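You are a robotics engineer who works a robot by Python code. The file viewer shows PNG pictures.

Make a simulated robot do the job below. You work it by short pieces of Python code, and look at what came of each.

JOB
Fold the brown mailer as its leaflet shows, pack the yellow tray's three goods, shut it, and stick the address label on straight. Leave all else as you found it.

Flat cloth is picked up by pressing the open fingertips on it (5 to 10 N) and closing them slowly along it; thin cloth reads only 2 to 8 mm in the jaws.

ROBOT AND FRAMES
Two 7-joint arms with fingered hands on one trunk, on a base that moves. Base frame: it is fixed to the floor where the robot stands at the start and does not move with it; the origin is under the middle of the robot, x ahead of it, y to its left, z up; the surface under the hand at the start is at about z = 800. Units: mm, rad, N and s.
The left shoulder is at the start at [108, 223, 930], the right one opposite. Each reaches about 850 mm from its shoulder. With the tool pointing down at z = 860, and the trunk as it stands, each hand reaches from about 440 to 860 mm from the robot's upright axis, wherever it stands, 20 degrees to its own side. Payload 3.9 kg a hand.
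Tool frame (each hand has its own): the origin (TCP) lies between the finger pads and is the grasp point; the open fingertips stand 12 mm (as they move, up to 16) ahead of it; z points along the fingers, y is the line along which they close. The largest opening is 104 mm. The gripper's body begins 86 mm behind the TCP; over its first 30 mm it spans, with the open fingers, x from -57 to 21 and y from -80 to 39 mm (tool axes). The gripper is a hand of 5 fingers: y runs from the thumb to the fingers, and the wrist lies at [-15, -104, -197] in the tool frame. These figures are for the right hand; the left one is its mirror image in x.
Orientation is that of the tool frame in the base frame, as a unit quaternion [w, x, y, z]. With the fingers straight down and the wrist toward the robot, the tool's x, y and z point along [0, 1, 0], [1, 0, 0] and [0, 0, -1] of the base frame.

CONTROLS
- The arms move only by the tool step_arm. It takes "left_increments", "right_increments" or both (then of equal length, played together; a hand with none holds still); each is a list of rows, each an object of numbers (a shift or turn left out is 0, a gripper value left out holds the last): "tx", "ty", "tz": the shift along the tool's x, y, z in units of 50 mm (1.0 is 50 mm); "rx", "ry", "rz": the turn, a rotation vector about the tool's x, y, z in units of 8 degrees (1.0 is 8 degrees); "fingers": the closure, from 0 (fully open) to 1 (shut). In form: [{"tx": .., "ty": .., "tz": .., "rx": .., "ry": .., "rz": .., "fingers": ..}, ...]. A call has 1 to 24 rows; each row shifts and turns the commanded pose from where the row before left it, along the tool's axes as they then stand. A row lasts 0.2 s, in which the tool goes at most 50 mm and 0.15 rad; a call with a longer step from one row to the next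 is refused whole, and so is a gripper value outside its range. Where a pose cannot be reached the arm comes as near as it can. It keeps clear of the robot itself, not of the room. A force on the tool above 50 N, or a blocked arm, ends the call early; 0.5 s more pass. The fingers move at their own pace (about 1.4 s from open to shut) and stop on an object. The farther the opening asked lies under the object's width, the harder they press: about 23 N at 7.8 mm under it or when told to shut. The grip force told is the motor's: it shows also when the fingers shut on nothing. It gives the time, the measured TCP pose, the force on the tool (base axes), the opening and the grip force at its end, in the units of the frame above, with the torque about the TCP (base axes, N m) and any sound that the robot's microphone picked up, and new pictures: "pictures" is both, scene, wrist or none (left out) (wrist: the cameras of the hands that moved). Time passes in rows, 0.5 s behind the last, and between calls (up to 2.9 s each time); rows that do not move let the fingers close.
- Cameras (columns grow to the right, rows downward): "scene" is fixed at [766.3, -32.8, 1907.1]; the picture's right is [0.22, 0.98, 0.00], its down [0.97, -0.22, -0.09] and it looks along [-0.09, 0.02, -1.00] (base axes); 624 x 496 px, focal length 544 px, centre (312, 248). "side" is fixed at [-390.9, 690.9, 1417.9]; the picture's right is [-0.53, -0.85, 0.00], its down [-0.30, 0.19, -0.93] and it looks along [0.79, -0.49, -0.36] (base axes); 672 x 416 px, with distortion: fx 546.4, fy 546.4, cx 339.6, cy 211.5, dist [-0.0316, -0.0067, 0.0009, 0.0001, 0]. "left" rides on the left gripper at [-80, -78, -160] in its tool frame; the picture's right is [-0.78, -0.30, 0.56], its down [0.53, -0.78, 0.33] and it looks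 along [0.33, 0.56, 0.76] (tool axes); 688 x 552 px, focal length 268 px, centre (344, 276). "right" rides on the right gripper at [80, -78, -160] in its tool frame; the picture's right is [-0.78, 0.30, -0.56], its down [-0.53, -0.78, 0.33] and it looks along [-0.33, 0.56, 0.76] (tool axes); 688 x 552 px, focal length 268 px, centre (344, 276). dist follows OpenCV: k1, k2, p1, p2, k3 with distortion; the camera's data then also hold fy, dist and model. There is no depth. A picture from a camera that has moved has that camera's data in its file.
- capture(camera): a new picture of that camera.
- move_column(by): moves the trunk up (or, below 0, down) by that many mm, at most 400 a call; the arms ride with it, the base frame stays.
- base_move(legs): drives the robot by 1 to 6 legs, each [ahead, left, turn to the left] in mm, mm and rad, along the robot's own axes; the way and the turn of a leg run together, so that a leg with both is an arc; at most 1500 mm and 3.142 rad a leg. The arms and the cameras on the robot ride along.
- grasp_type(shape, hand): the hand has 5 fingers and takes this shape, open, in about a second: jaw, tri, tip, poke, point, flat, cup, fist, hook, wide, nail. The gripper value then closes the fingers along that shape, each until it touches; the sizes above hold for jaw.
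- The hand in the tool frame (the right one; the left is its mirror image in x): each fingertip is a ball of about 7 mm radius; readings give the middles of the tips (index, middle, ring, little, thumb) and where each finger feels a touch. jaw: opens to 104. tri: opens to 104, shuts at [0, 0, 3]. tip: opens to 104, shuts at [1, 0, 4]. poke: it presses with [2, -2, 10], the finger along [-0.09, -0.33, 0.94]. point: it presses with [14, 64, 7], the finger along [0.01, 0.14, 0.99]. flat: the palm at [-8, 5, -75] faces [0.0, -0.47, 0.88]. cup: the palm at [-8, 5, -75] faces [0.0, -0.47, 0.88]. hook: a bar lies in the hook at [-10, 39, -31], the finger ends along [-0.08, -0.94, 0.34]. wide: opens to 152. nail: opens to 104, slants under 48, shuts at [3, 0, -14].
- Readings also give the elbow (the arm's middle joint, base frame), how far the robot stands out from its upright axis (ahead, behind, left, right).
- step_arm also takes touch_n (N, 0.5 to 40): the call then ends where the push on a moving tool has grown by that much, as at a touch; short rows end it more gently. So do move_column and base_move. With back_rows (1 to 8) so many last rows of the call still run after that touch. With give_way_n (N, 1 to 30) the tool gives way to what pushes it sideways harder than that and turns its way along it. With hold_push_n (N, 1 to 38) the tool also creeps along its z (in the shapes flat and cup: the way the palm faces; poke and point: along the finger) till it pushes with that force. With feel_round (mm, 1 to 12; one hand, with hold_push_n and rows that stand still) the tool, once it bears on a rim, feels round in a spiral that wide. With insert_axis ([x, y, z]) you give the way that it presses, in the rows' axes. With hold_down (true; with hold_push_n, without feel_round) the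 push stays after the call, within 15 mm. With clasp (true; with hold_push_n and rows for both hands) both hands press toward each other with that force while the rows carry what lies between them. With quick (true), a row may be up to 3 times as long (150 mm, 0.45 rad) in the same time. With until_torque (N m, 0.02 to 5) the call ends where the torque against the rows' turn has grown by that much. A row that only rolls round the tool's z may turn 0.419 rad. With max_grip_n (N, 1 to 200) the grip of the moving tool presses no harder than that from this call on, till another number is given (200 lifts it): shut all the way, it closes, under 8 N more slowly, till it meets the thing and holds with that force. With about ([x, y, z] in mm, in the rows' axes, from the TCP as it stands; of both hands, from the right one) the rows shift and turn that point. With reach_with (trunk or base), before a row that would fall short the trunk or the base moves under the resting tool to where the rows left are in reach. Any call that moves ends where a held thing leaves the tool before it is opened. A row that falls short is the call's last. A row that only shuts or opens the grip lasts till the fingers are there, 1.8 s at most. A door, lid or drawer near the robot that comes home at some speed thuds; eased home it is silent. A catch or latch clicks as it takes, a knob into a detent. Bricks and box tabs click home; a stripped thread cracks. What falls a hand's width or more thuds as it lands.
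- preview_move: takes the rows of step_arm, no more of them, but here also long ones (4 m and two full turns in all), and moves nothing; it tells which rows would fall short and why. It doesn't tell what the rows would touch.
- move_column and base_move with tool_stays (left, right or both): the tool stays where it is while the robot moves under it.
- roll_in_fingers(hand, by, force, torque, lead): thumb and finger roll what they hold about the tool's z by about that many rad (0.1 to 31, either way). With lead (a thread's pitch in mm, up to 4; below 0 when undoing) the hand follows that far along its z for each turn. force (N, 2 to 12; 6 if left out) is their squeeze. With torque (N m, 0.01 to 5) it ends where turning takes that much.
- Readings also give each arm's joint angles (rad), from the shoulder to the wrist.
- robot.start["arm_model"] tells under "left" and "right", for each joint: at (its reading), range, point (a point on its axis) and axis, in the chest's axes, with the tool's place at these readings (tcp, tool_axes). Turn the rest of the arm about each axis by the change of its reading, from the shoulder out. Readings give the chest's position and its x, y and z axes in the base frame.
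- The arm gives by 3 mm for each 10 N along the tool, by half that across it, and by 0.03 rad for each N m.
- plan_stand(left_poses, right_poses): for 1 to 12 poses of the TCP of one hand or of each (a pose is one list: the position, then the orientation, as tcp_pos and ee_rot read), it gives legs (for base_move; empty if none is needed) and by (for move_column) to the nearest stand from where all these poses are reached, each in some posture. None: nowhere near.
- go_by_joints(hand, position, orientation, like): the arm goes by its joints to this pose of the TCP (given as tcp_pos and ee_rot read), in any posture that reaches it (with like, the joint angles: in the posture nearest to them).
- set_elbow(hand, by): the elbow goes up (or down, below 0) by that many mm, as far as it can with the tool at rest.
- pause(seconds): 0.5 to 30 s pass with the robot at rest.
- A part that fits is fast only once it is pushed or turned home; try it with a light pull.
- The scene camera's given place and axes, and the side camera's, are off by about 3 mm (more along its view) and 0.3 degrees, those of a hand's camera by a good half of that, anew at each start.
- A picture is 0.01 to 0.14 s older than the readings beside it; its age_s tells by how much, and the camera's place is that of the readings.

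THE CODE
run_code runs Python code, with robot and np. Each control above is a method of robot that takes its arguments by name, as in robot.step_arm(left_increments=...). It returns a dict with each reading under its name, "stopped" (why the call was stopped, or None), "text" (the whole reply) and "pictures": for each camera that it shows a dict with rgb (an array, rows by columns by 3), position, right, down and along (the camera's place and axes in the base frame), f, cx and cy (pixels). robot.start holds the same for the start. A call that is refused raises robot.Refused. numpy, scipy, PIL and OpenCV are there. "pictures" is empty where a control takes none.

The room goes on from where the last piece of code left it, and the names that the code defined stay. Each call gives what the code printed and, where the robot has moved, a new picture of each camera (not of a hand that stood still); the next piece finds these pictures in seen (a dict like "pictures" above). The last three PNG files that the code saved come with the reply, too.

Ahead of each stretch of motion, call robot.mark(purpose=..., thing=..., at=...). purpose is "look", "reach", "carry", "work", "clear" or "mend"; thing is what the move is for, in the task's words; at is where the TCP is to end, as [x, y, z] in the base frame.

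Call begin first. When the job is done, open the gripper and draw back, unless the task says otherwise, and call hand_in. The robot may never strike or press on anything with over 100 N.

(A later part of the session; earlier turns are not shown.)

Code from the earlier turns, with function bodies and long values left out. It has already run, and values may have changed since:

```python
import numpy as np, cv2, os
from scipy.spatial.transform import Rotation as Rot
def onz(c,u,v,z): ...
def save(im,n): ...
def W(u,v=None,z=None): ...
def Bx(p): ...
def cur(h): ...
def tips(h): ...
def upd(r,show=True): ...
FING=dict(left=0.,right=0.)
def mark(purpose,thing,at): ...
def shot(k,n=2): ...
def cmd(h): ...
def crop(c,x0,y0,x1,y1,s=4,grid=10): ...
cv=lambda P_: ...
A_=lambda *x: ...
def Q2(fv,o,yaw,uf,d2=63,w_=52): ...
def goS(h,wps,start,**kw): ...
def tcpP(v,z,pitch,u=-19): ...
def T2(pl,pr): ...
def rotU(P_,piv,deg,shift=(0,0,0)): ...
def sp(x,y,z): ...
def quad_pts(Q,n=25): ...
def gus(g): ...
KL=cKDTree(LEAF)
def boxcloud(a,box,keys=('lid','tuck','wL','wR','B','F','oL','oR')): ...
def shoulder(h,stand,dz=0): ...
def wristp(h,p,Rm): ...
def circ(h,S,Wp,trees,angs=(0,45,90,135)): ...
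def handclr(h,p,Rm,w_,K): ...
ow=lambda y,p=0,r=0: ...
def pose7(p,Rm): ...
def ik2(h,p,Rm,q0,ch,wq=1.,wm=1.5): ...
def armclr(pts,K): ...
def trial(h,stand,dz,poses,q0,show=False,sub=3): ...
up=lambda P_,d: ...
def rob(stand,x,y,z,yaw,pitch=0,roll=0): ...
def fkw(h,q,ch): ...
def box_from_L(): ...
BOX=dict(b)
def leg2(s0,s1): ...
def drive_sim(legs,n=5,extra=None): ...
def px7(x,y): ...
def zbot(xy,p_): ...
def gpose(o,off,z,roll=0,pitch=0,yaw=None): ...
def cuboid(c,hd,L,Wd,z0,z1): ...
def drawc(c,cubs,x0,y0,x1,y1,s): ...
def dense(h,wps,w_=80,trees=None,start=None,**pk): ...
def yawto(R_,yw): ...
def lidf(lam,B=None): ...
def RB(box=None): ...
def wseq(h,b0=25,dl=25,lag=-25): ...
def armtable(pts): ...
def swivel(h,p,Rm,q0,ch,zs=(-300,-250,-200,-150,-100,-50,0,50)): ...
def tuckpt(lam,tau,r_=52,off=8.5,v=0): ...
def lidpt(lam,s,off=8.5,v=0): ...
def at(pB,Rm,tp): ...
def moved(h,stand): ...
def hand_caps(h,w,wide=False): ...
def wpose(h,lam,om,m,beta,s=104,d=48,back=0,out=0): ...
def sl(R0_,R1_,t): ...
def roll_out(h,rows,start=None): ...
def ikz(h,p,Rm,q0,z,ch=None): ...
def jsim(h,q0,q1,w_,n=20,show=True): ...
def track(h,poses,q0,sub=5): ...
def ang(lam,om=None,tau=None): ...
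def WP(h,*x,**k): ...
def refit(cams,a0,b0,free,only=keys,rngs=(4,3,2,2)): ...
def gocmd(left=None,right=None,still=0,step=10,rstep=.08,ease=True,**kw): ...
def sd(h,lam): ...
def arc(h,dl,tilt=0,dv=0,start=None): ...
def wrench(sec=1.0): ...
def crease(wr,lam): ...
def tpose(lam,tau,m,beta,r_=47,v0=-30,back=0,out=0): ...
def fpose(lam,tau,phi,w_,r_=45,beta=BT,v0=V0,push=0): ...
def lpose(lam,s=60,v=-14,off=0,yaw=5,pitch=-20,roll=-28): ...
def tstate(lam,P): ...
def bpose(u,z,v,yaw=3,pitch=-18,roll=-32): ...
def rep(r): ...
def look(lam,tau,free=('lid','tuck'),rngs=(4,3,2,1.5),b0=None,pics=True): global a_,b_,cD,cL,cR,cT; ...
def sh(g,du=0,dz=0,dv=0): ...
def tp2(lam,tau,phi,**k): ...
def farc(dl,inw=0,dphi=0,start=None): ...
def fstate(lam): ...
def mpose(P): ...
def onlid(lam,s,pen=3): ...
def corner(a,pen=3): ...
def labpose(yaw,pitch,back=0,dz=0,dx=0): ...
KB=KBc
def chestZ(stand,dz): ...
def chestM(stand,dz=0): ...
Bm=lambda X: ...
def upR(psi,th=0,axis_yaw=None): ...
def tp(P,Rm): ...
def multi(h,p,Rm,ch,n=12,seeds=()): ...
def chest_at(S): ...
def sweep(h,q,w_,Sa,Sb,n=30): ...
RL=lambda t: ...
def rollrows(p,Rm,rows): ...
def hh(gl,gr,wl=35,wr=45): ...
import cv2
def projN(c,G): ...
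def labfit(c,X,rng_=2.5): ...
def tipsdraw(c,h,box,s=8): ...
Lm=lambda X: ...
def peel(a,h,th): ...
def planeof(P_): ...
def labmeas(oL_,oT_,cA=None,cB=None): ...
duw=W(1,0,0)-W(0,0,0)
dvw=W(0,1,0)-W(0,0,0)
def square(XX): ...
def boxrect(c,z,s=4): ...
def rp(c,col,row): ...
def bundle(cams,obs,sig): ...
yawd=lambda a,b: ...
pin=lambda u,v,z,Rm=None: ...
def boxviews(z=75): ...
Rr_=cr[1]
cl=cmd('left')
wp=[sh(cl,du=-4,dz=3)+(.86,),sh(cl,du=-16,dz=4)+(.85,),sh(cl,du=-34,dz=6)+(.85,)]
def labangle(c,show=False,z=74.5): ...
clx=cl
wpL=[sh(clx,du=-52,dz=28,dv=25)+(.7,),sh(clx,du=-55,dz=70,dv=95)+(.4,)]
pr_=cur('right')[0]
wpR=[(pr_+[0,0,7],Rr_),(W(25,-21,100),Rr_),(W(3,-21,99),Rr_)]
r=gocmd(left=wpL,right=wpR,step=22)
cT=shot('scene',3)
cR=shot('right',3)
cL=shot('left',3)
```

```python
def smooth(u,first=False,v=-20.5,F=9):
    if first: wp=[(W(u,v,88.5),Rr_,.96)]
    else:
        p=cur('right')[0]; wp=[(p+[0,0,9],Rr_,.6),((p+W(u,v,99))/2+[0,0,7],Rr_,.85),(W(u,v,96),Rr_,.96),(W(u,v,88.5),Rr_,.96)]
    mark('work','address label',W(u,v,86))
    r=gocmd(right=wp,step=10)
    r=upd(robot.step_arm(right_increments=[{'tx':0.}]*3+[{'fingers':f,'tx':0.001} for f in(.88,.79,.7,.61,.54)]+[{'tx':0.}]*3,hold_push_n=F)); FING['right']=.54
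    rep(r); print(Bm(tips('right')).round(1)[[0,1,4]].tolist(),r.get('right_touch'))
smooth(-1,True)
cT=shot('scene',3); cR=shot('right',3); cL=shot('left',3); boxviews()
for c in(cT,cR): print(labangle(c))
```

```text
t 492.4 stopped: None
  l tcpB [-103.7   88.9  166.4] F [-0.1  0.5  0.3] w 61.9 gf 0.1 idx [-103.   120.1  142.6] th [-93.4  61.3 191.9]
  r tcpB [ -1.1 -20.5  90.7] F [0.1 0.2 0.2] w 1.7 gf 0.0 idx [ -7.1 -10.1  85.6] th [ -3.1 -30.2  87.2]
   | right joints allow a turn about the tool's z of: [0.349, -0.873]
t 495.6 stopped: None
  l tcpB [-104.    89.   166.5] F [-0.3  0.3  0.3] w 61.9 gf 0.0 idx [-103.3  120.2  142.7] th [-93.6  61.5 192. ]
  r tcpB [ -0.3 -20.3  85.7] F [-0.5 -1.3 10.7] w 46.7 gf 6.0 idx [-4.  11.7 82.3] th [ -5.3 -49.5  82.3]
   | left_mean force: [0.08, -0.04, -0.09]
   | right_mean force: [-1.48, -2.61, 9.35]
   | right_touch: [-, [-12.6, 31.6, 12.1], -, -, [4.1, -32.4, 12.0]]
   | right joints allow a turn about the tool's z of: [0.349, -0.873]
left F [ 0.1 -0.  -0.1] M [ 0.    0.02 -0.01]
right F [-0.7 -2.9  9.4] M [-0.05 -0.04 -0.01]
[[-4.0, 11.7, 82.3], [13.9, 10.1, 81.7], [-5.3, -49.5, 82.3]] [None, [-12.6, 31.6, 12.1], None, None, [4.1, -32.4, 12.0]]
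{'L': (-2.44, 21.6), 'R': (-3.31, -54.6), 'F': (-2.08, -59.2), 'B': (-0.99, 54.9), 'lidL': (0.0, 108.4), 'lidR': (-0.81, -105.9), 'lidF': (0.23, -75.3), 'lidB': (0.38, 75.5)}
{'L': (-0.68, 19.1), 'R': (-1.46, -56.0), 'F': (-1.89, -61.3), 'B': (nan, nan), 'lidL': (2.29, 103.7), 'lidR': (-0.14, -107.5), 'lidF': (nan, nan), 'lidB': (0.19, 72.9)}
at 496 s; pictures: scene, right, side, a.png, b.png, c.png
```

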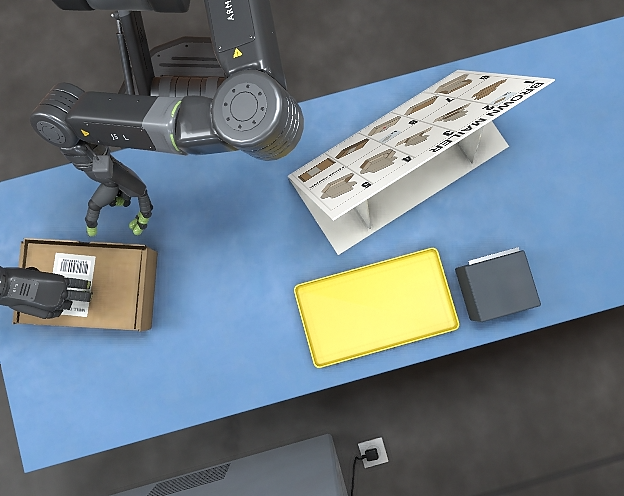

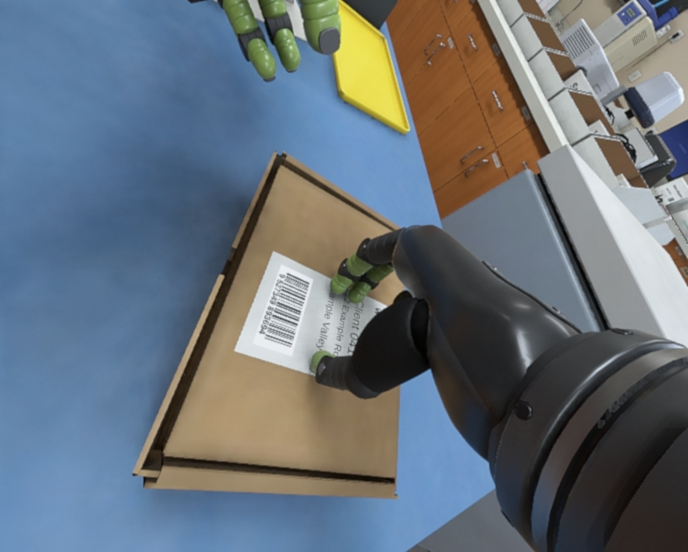

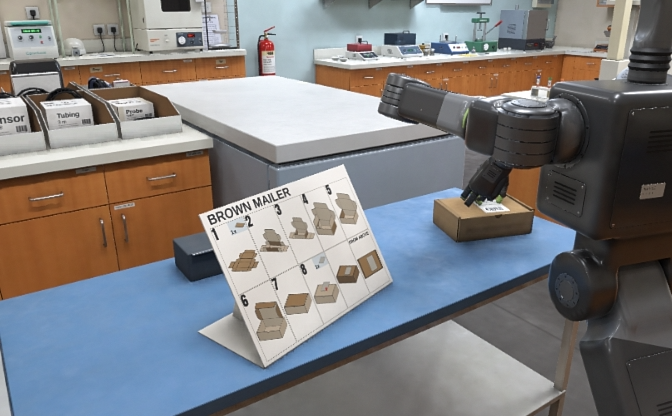

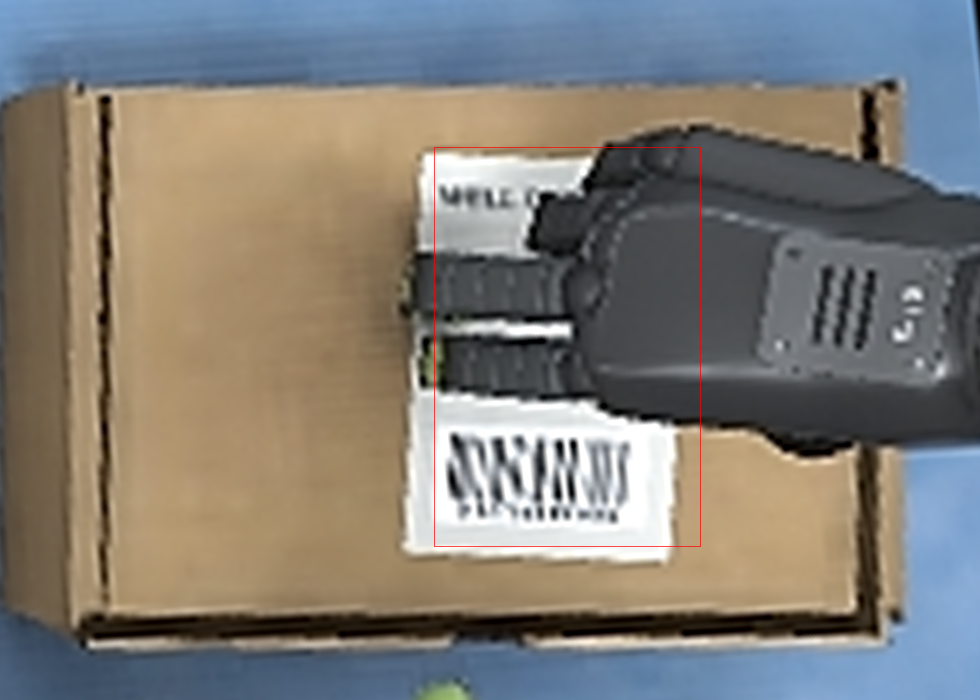

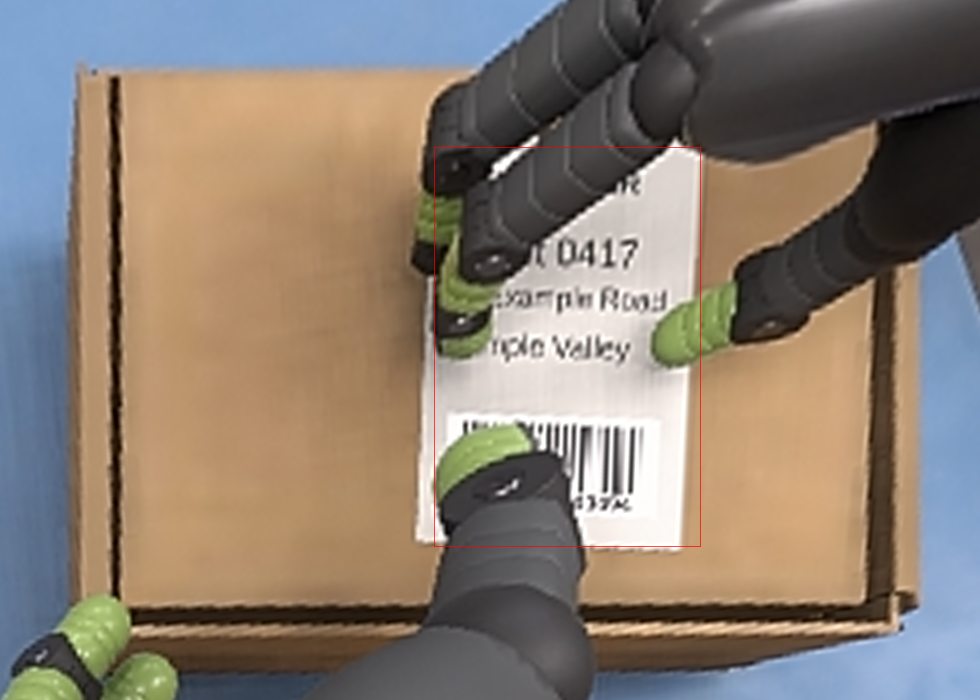

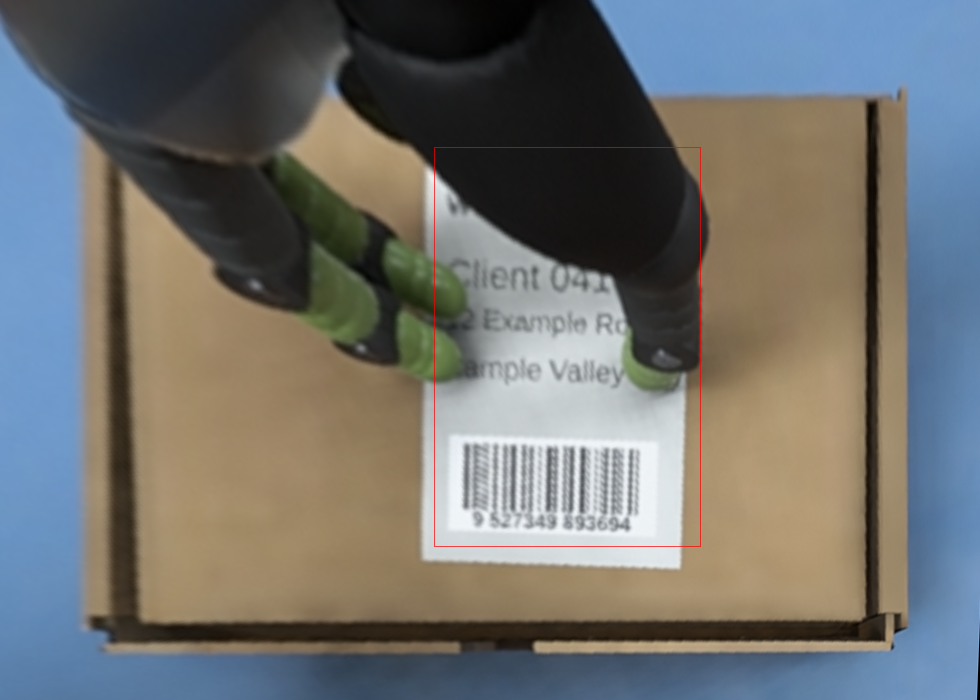

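```python
print(hh(cur('left'),(W(-44,-18,86),Rr_),62,50))
smooth(35,v=-21.5)
cT=shot('scene',2); print(labangle(cT))
```

```text
('th', 'palm', 52)
t 497.5 stopped: None
  l tcpB [-104.    88.5  166.5] F [-0.8 -0.1 -0.1] w 61.9 gf 0.0 idx [-103.3  119.7  142.7] th [-93.7  60.9 192. ]
  r tcpB [ 34.8 -22.3  88.5] F [-0.1 -0.1 -0.1] w 4.4 gf 0.1 idx [ 28.7 -12.   84.4] th [ 32.6 -32.1  85.3]
   | right joints allow a turn about the tool's z of: [0.524, -0.524]
t 502.1 stopped: None
  l tcpB [-103.8   89.   166.4] F [-0.   0.8 -0.8] w 61.9 gf 0.1 idx [-103.2  120.1  142.6] th [-93.5  61.4 191.9]
  r tcpB [ 35.1 -20.4  86. ] F [1.  1.7 6.3] w 43.6 gf 5.8 idx [31.8  9.7 82.7] th [ 30.5 -43.4  83.5]
   | left_mean force: [-0.11, -0.07, -0.23]
   | right_mean force: [-0.75, -1.77, 8.39]
   | right_touch: [-, [-13.1, 27.4, 11.1], -, -, [4.5, -25.3, 10.9]]
   | right joints allow a turn about the tool's z of: [0.524, -0.349]
left F [-0.1 -0.1 -0.2] M [-0.01 -0.01 -0.02]
right F [-0.2 -1.9  8.4] M [ 0.19 -0.12  0.03]
[[31.8, 9.7, 82.7], [48.8, 7.2, 82.9], [30.5, -43.4, 83.5]] [None, [-13.1, 27.4, 11.1], None, None, [4.5, -25.3, 10.9]]
{'L': (-2.75, 21.6), 'R': (-2.67, -54.2), 'F': (-2.02, -59.2), 'B': (-12.41, 57.9), 'lidL': (0.01, 108.4), 'lidR': (-0.29, -105.6), 'lidF': (0.27, -75.3), 'lidB': (0.05, 75.1)}
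at 502 s; pictures: scene, right, side
```

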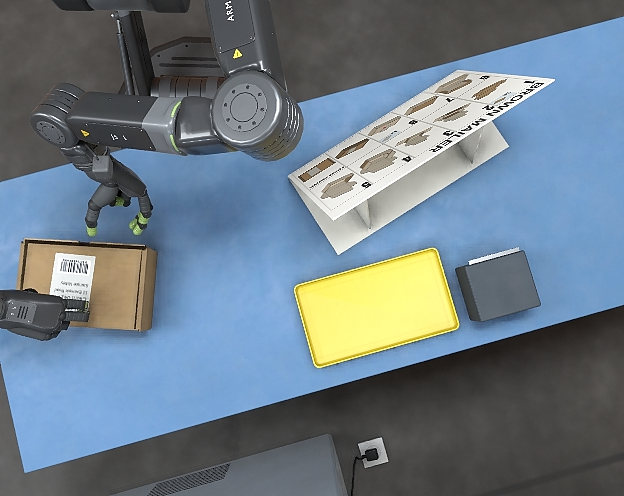

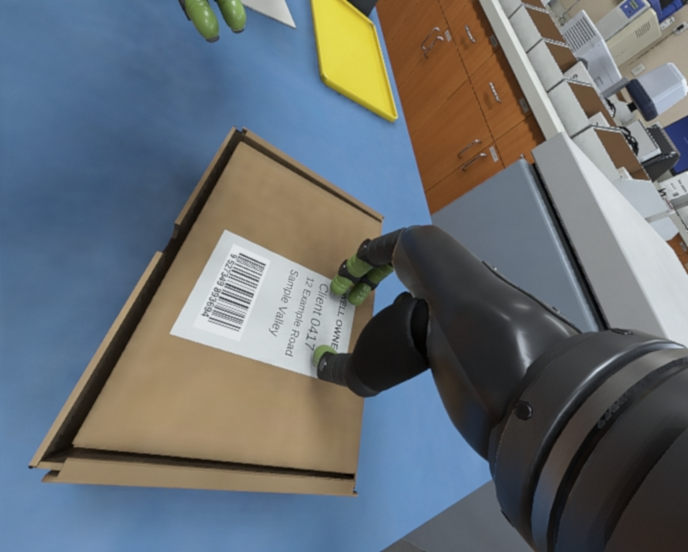

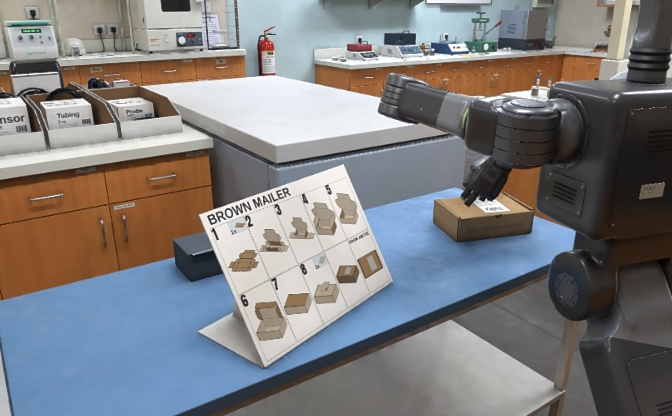

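```python
smooth(-44,v=-18.5,F=8)
cT=shot('scene',3); cR=shot('right',3); cL=shot('left',3); boxviews()
for c in(cT,cR): print(labangle(c))
```

```text
t 504.8 stopped: None
  l tcpB [-103.8   88.5  166.4] F [-0.1 -0.3 -0.7] w 61.9 gf 0.0 idx [-103.1  119.6  142.6] th [-93.5  60.9 191.9]
  r tcpB [-45.4 -20.1  89.3] F [ 0.6 -1.  -0.7] w 5.2 gf 0.0 idx [-52.5 -11.4  85.5] th [-47.3 -27.5  86.9]
   | right joints allow a turn about the tool's z of: [0.349, -5.585]
t 509.4 stopped: None
  l tcpB [-104.1   86.3  165.6] F [0.1 0.  0.2] w 61.9 gf 0.0 idx [-103.4  117.5  141.8] th [-93.8  58.7 191.1]
  r tcpB [-44.2 -19.8  85.2] F [-0.9 -1.8  9. ] w 47.7 gf 0.0 idx [-46.7  10.9  82. ] th [-49.3 -51.2  82.5]
   | left_mean force: [-0.06, 0.06, 0.21]
   | right_mean force: [-1.47, -1.76, 8.01]
   | right_touch: [-, [-13.1, 29.8, 11.6], -, -, -]
   | right joints allow a turn about the tool's z of: [0.349, -3.491]
left F [-0.1  0.   0.2] M [0.01 0.   0.02]
right F [-0.9 -2.1  8. ] M [ 0.22 -0.18 -0.02]
[[-46.7, 10.9, 82.0], [-29.8, 9.3, 81.0], [-49.3, -51.2, 82.5]] [None, [-13.1, 29.8, 11.6], None, None, None]
{'L': (-1.97, 21.3), 'R': (-3.51, -53.8), 'F': (4.4, -56.8), 'B': (-2.32, 54.8), 'lidL': (-0.02, 108.4), 'lidR': (-0.44, -105.9), 'lidF': (0.21, -75.3), 'lidB': (0.28, 75.7)}
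{'L': (-5.4, 20.4), 'R': (-1.47, -55.5), 'F': (-1.56, -62.9), 'B': (-0.5, 52.2), 'lidL': (2.36, 105.3), 'lidR': (-0.04, -107.0), 'lidF': (nan, nan), 'lidB': (0.22, 72.5)}
at 509 s; pictures: scene, right, side, a.png, b.png, c.png
```

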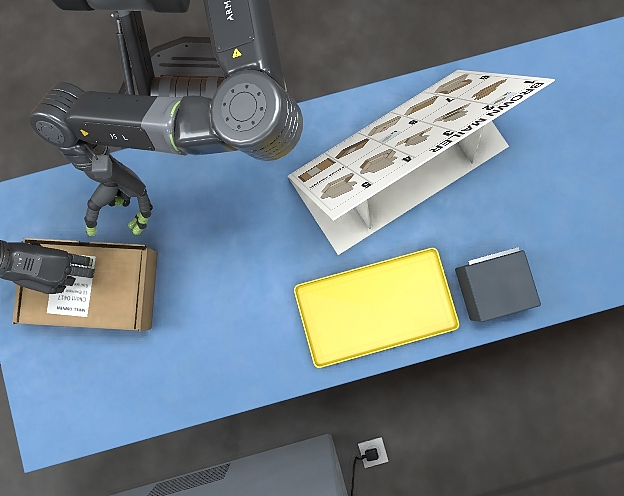

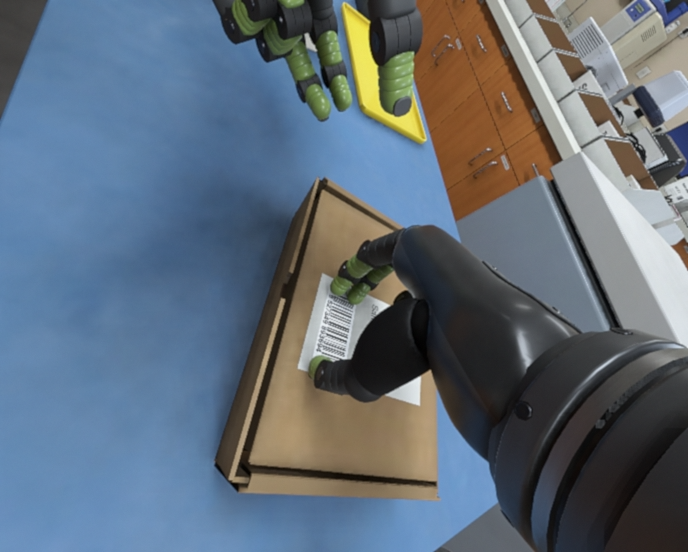

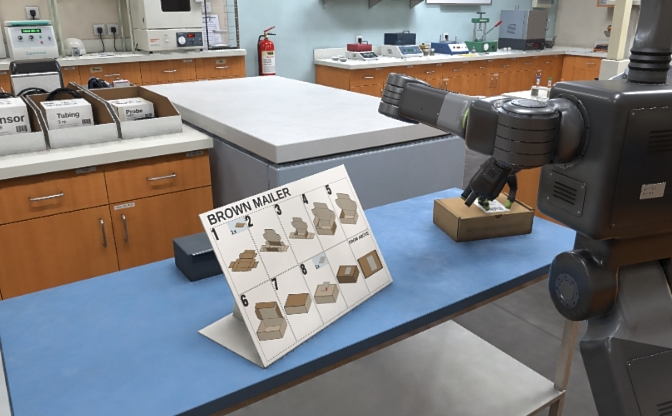

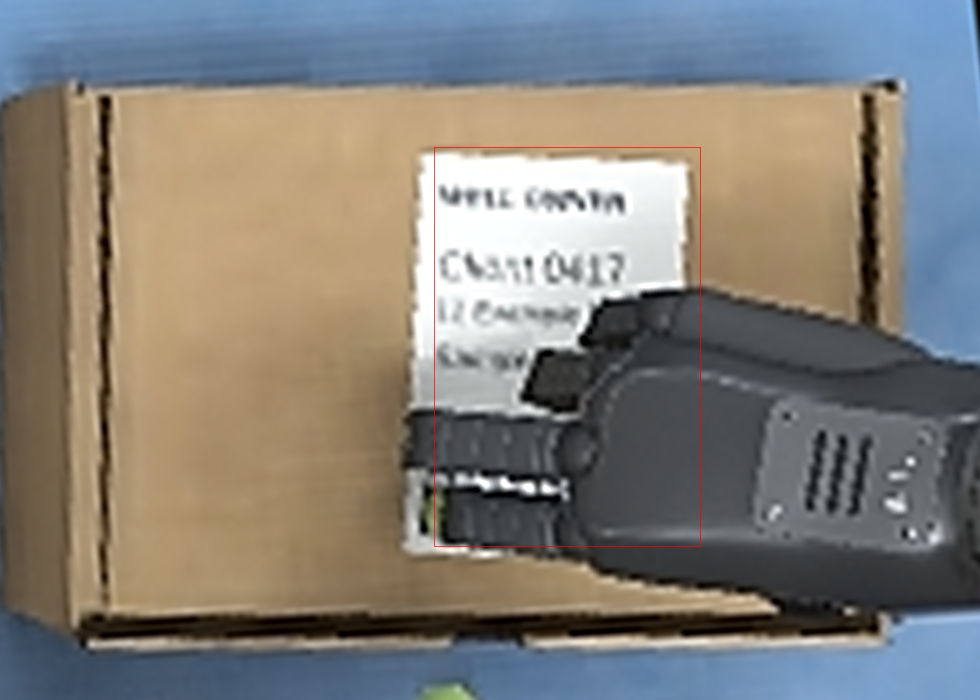

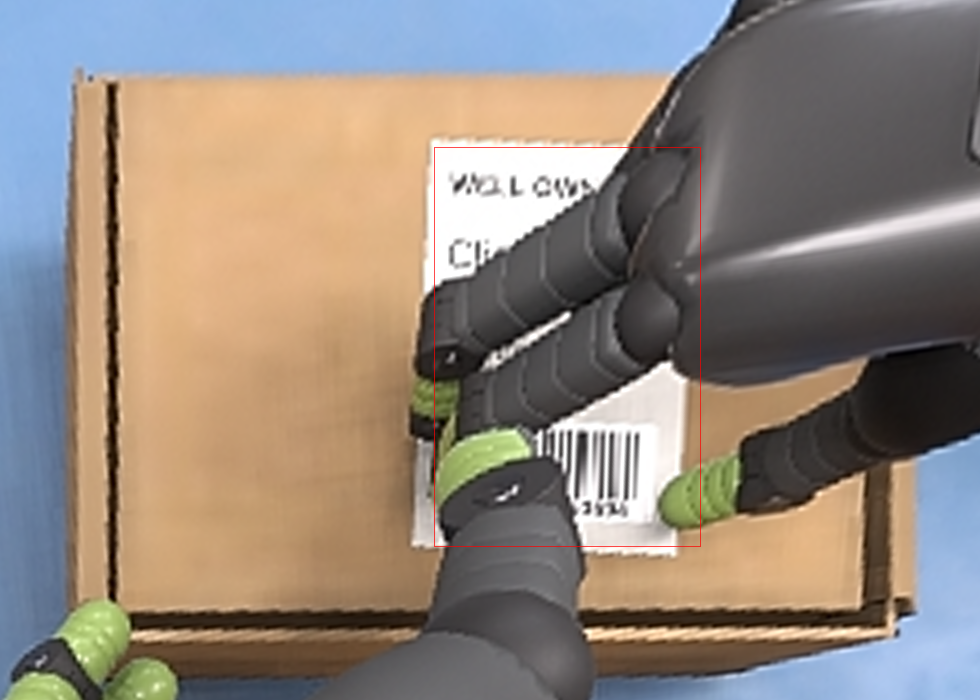

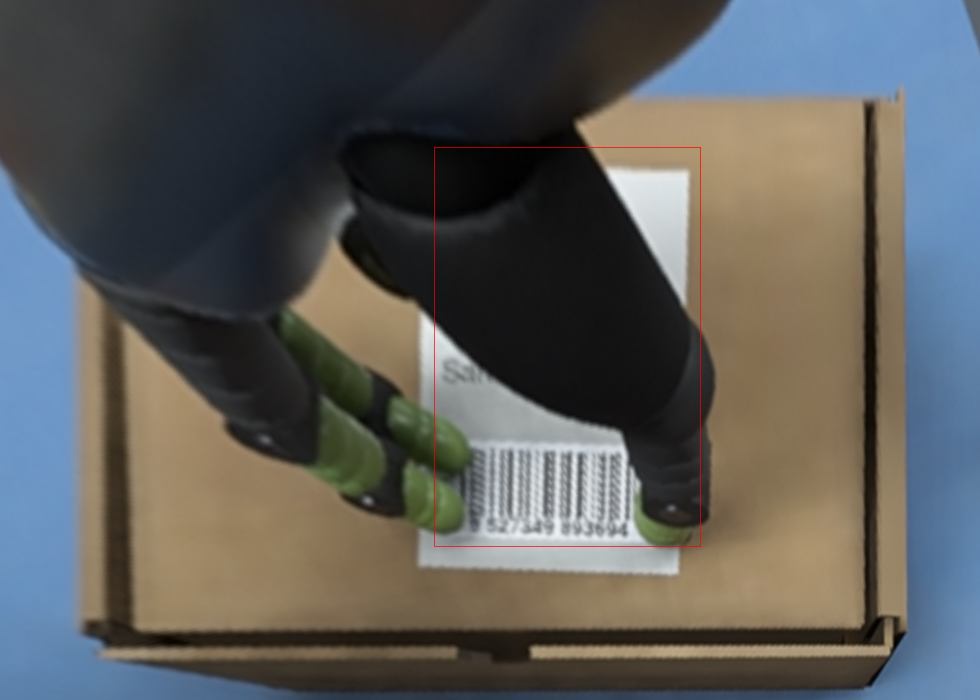

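```python
cr=cmd('right'); piv=tips('right')[1]
Q=Rot.from_rotvec(np.radians(4.5)*duw-np.radians(2.5)*dvw).as_matrix()
g=(piv+Q@(cr[0]-piv)+[0,0,1.0],Q@cr[1])
mark('work','address label',g[0])
r=gocmd(right=[g],step=3,rstep=.035,still=3,hold_push_n=9); rep(r)
print(Bm(tips('right')).round(1)[[0,1,4]].tolist(),r.get('right_touch'))
```

```text
t 511.0 stopped: None
  l tcpB [-104.1   86.5  165.5] F [-0.2  0.2  0.4] w 61.9 gf 0.1 idx [-103.4  117.7  141.7] th [-93.7  58.9 191. ]
  r tcpB [-43.6 -20.8  86.9] F [-1.1 -1.5 10.7] w 47.0 gf 0.0 idx [-46.5  11.1  84.5] th [-48.8 -51.6  80.5]
   | left_mean force: [-0.2, -0.13, -0.14]
   | right_mean force: [-0.88, -1.37, 11.08]
   | right_touch: [-, -, -, -, [3.0, -37.0, 12.1]]
   | right joints allow a turn about the tool's z of: [0.349, -5.934]
left F [-0.2 -0.2 -0.1] M [ 0.02 -0.02 -0.01]
right F [-0.5 -1.6 11.1] M [-0.36  0.1  -0.02]
[[-46.5, 11.1, 84.5], [-30.1, 8.6, 85.6], [-48.8, -51.6, 80.5]] [None, None, None, None, [3.0, -37.0, 12.1]]
at 511 s; pictures: scene, right, side
```

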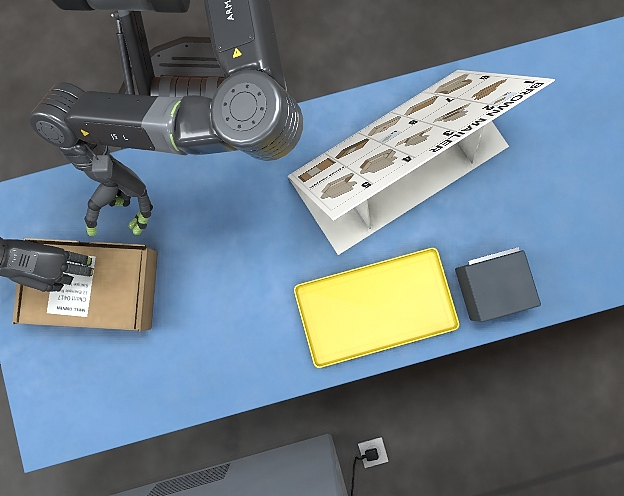

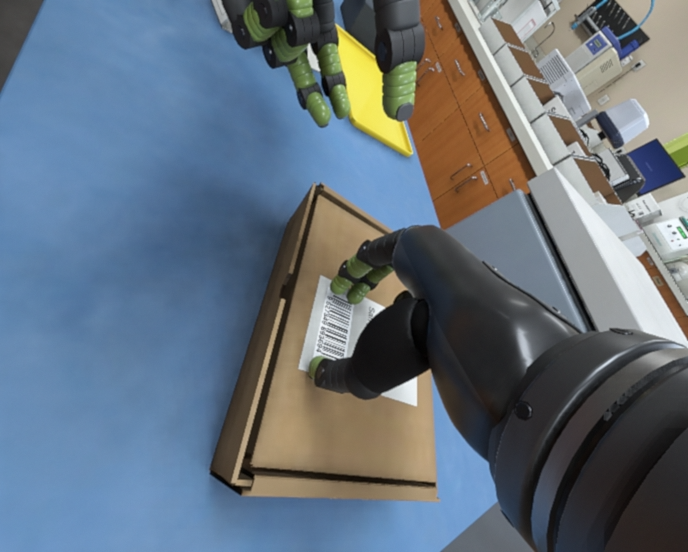

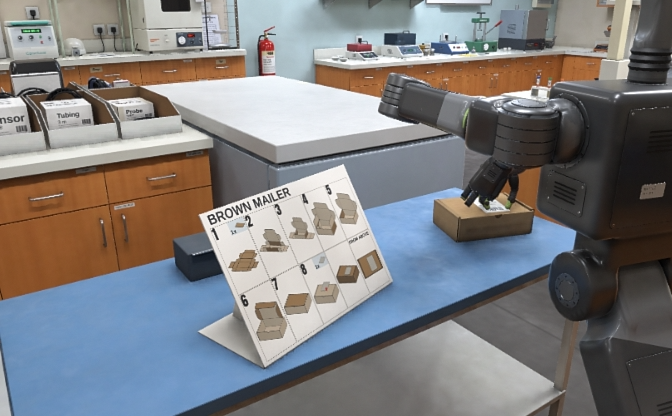

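```python
p,Rm=cur('right'); Rm=cmd('right')[1]
mark('work','address label',p+3*duw)
r=gocmd(right=[(p+[0,0,5],Rm,.62),(p+3*duw+[0,0,5],Rm,.76),(p+3*duw+[0,0,1.5],Rm,.77)],step=6)
r=upd(robot.step_arm(right_increments=[{'tx':0.}]*5,hold_push_n=8)); rep(r)
print(Bm(tips('right')).round(1)[[0,1,4]].tolist(),r.get('right_touch'))
print([Bx(cur('right')[0]+cur('right')[1]@np.array(t)).round(1) for t in r.get('right_touch') if t is not None])
```

```text
t 512.5 stopped: None
  l tcpB [-103.7   86.5  165.5] F [ 0.2 -0.3  0.5] w 61.9 gf 0.1 idx [-103.1  117.7  141.7] th [-93.4  58.9 191. ]
  r tcpB [-39.2 -20.9  87.8] F [-0.3 -0.3  0.4] w 23.4 gf 0.0 idx [-44.7  -0.9  84.7] th [-42.4 -38.6  82.5]
   | right joints allow a turn about the tool's z of: [0.349, -5.76]
t 513.7 stopped: None
  l tcpB [-103.8   86.4  165.3] F [ 0.2 -0.7  0.1] w 61.9 gf 0.0 idx [-103.1  117.6  141.5] th [-93.5  58.7 190.8]
  r tcpB [-38.9 -20.2  86.5] F [-1.8 -1.7  8.7] w 24.3 gf 0.1 idx [-44.4  -0.2  83.3] th [-43.  -39.8  82.3]
   | left_mean force: [0.09, 0.02, 0.02]
   | right_mean force: [-0.77, -1.09, 6.0]
   | right_touch: [-, -, -, -, [3.7, -23.3, 11.8]]
   | right joints allow a turn about the tool's z of: [0.349, -5.934]
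left F [0.1 0.  0. ] M [ 0.02 -0.01 -0.02]
right F [-0.4 -1.3  6. ] M [-0.23  0.1  -0.01]
[[-44.4, -0.2, 83.3], [-26.8, -2.2, 84.1], [-43.0, -39.8, 82.3]] [None, None, None, None, [3.7, -23.3, 11.8]]
[array([-46.2, -41.7,  73. ])]
at 514 s; pictures: scene, right, side
```

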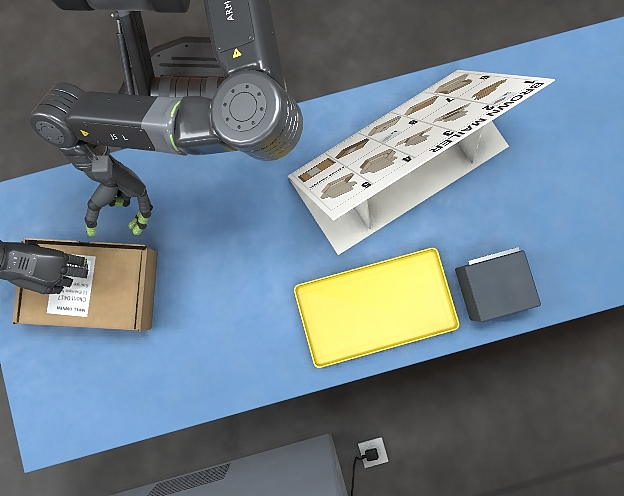

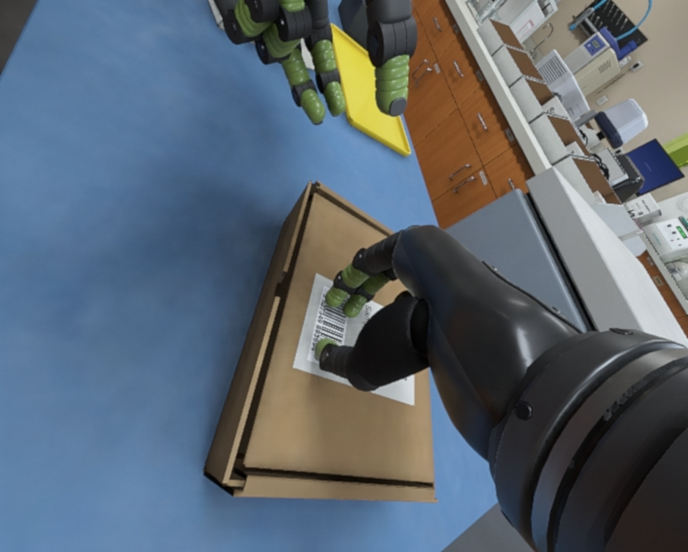

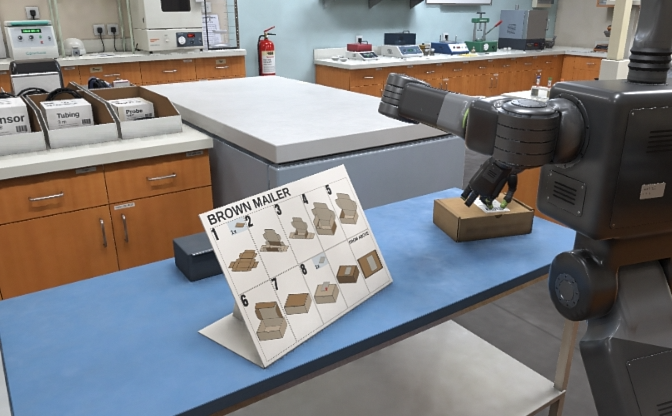

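```python
p=cur('right')[0]; cr=cmd('right'); cl=cmd('left')
wpR=[(p+[0,0,25],cr[1],.7),(W(-75,-85,165),cr[1],.3),(W(-115,-135,205),cr[1],0.)]
wpL=[(W(-135,125,215),cl[1],0.)]
dense('left',wpL,w_=104,start=cl,step=30); dense('right',wpR,w_=104,start=cr,step=30); print(hh(wpL[-1][:2],wpR[-1][:2],104,104))
gocmd(left=wpL,right=wpR,step=30,preview=True)
mark('clear','mailer',wpR[-1][0])
r=gocmd(left=wpL,right=wpR,step=30)
r=upd(robot.pause(seconds=2))
cT=shot('scene',4); cR=shot('right',3); cL=shot('left',3); cD=shot('side',3)
print(labangle(cT)); print(labangle(cR))
save(boxrect(cT,74.5,3.5),'a.png'); save(crop(cD,425,170,555,255,s=8),'b.png')
s0=robot.start['pictures']['scene']['rgb']; save(np.hstack([s0,cT['rgb']]),'c.png')
```

```text
rows 4 err 0.0
  tree 0 hand ('idxP', 244) [ 557. -289. 1015.] arm 178 [ 575. -330.  971.]
  tree 1 hand ('mid', 58) [ 575. -330.  971.] arm 273 [ 575. -330.  971.]
rows 8 err 0.0
  tree 0 hand ('idx', 391) [ 609. -455.  890.] arm 547 [ 609. -455.  890.]
  tree 1 hand ('th', 2) [ 609. -455.  890.] arm 161 [ 609. -455.  890.]
('th', 'idx', 150)
8 every row is in reach
t 516.0 stopped: None
  l tcpB [-135.8  123.7  214.4] F [1.  0.2 0.5] w 102.0 gf 0.1 idx [-140.5  169.1  178. ] th [-120.9   80.4  254.1]
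  r tcpB [-114.8 -137.   204.8] F [-0.8  0.3  0.3] w 95.7 gf 0.0 idx [-114.4  -81.3  205. ] th [-124.8 -195.3  197.5]
   | left joints allow a turn about the tool's z of: [1.571, -4.014]
   | right joints allow a turn about the tool's z of: [0.349, -5.585]
t 518.0 stopped: None
  l tcpB [-135.9  123.5  214.4] F [-0.4 -0.6  0.9] w 102.0 gf 0.1 idx [-140.5  168.9  178. ] th [-120.9   80.1  254.1]
  r tcpB [-114.9 -137.   204.8] F [0.4 0.  0.4] w 96.3 gf 0.0 idx [-113.4  -78.2  205.2] th [-124.4 -195.7  198.9]
   | left_mean force: [0.06, 0.05, -0.09]
   | right_mean force: [0.03, 0.0, 0.04]
{'L': (-2.49, 21.8), 'R': (-2.82, -54.3), 'F': (-1.48, -59.3), 'B': (-2.01, 54.8), 'lidL': (0.02, 108.4), 'lidR': (-0.59, -105.8), 'lidF': (0.23, -75.4), 'lidB': (0.35, 75.6)}
{'L': (0.22, 19.3), 'R': (-0.43, -56.6), 'F': (-2.3, -62.3), 'B': (-2.77, 54.4), 'lidL': (2.67, 105.4), 'lidR': (1.26, -108.6), 'lidF': (nan, nan), 'lidB': (1.08, 75.1)}
at 520 s; pictures: scene, right, left, side, a.png, b.png, c.png
```

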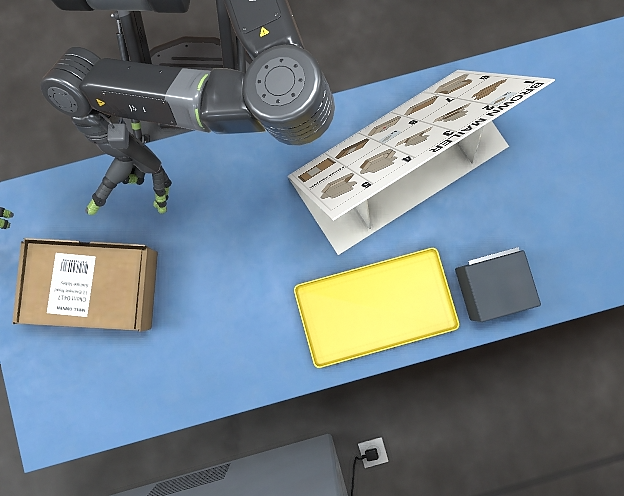

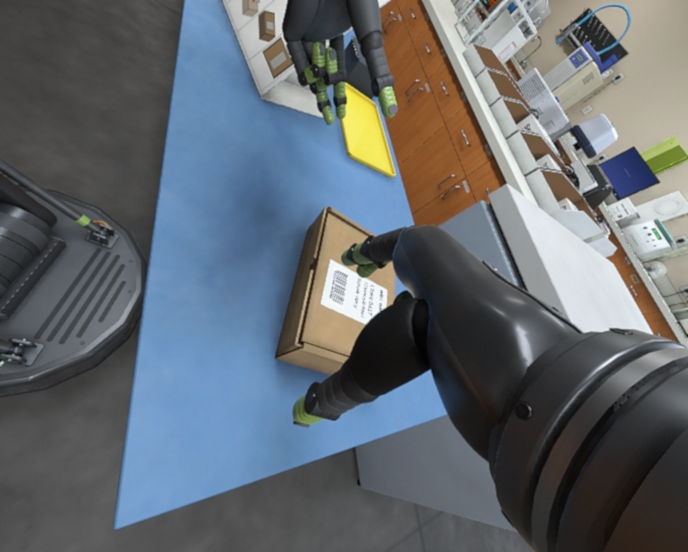

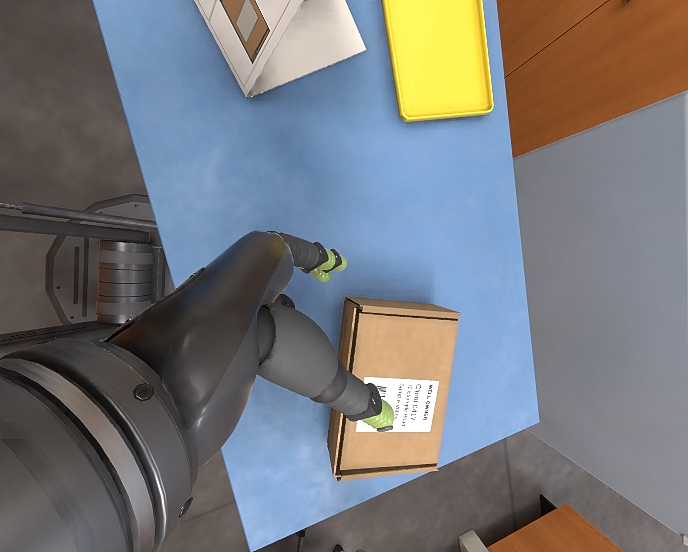

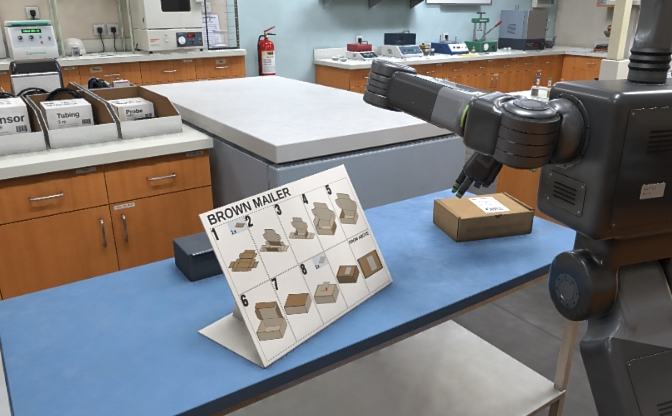

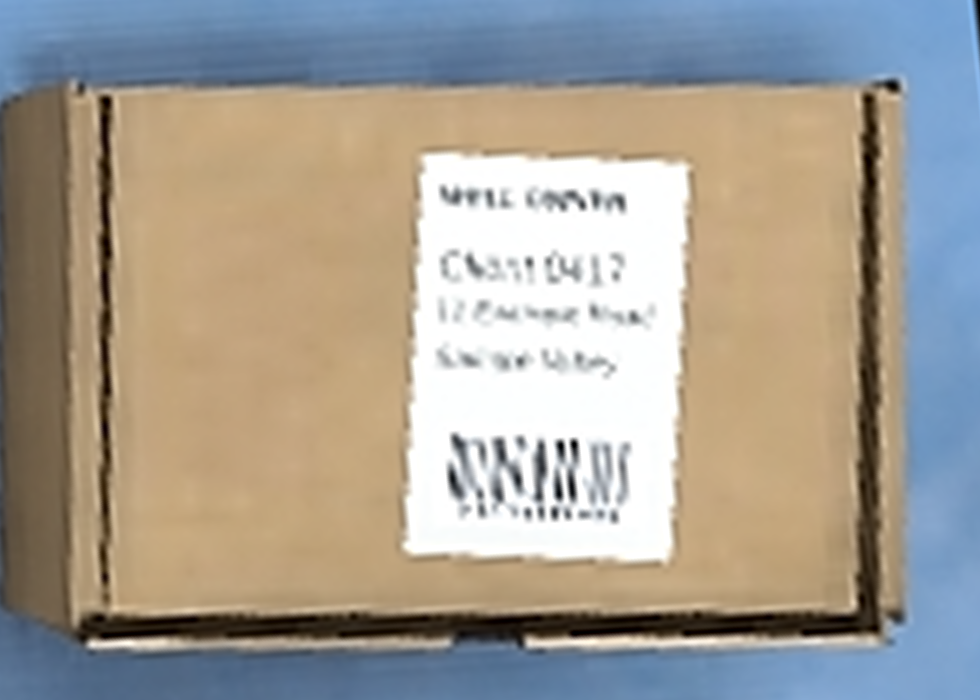

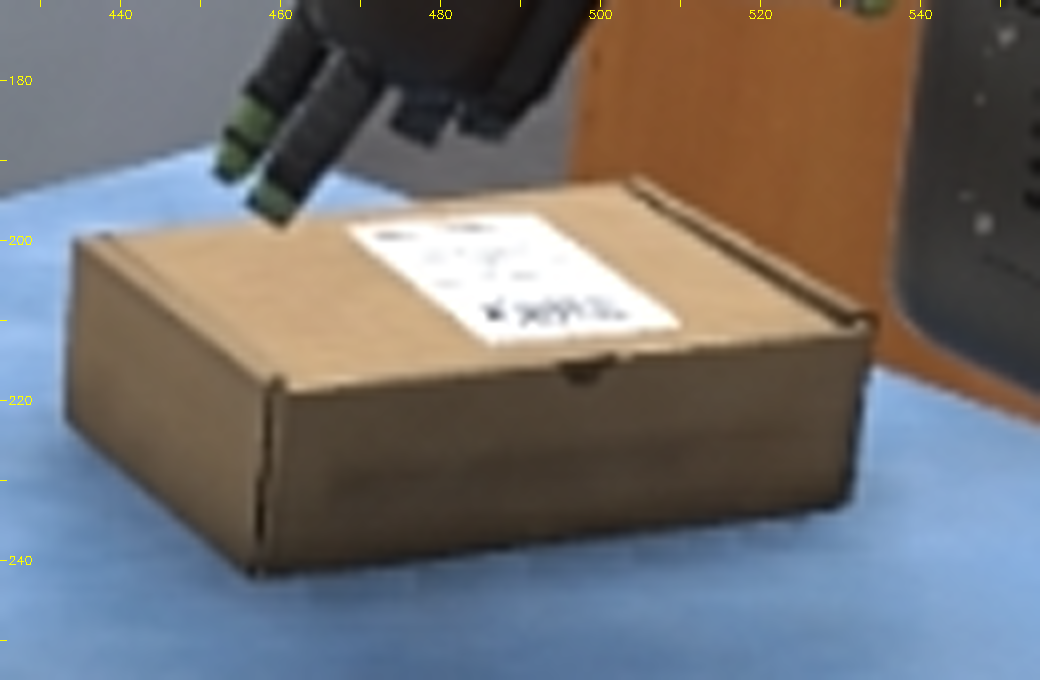

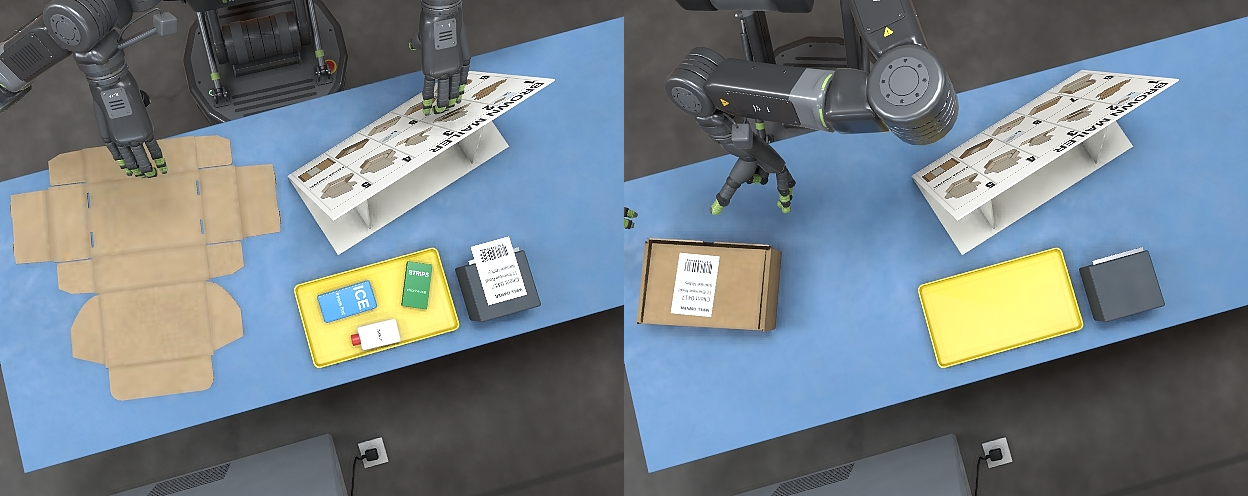

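```python
c0=dict(cT); c0['rgb']=s0
print('mailer base at start',onz(c0,145,213,802).round(),'now',BOX['c'].round(),np.linalg.norm(onz(c0,145,213,802)[:2]-BOX['c'][:2]).round())
g0=cv2.cvtColor(np.array(s0),cv2.COLOR_RGB2GRAY).astype(np.float32); g1=cv2.cvtColor(np.array(cT['rgb']),cv2.COLOR_RGB2GRAY).astype(np.float32)
for n,(x0,y0,x1,y1) in {'tray corner':(288,275,312,330),'tray far':(425,240,452,262),'dispenser':(515,290,550,318),'leaflet':(300,190,380,260),'leaflet left':(500,70,560,120)}.items():
    m=cv2.matchTemplate(g1[y0-6:y1+6,x0-6:x1+6],g0[y0:y1,x0:x1],cv2.TM_CCOEFF_NORMED); k=np.unravel_index(m.argmax(),m.shape); print(n,np.array(k)-6,round(float(m.max()),2))
```

```text
mailer base at start [ 526. -320.  802.] now [ 652. -446.  800.] 179.0
tray corner [0 0] 1.0
tray far [0 0] 1.0
dispenser [0 0] 0.4
leaflet [0 0] 0.99
leaflet left [0 0] 1.0
at 520 s; pictures: none, as the robot has not moved
```

Request:
hand_in()

```text
Handed in.
```

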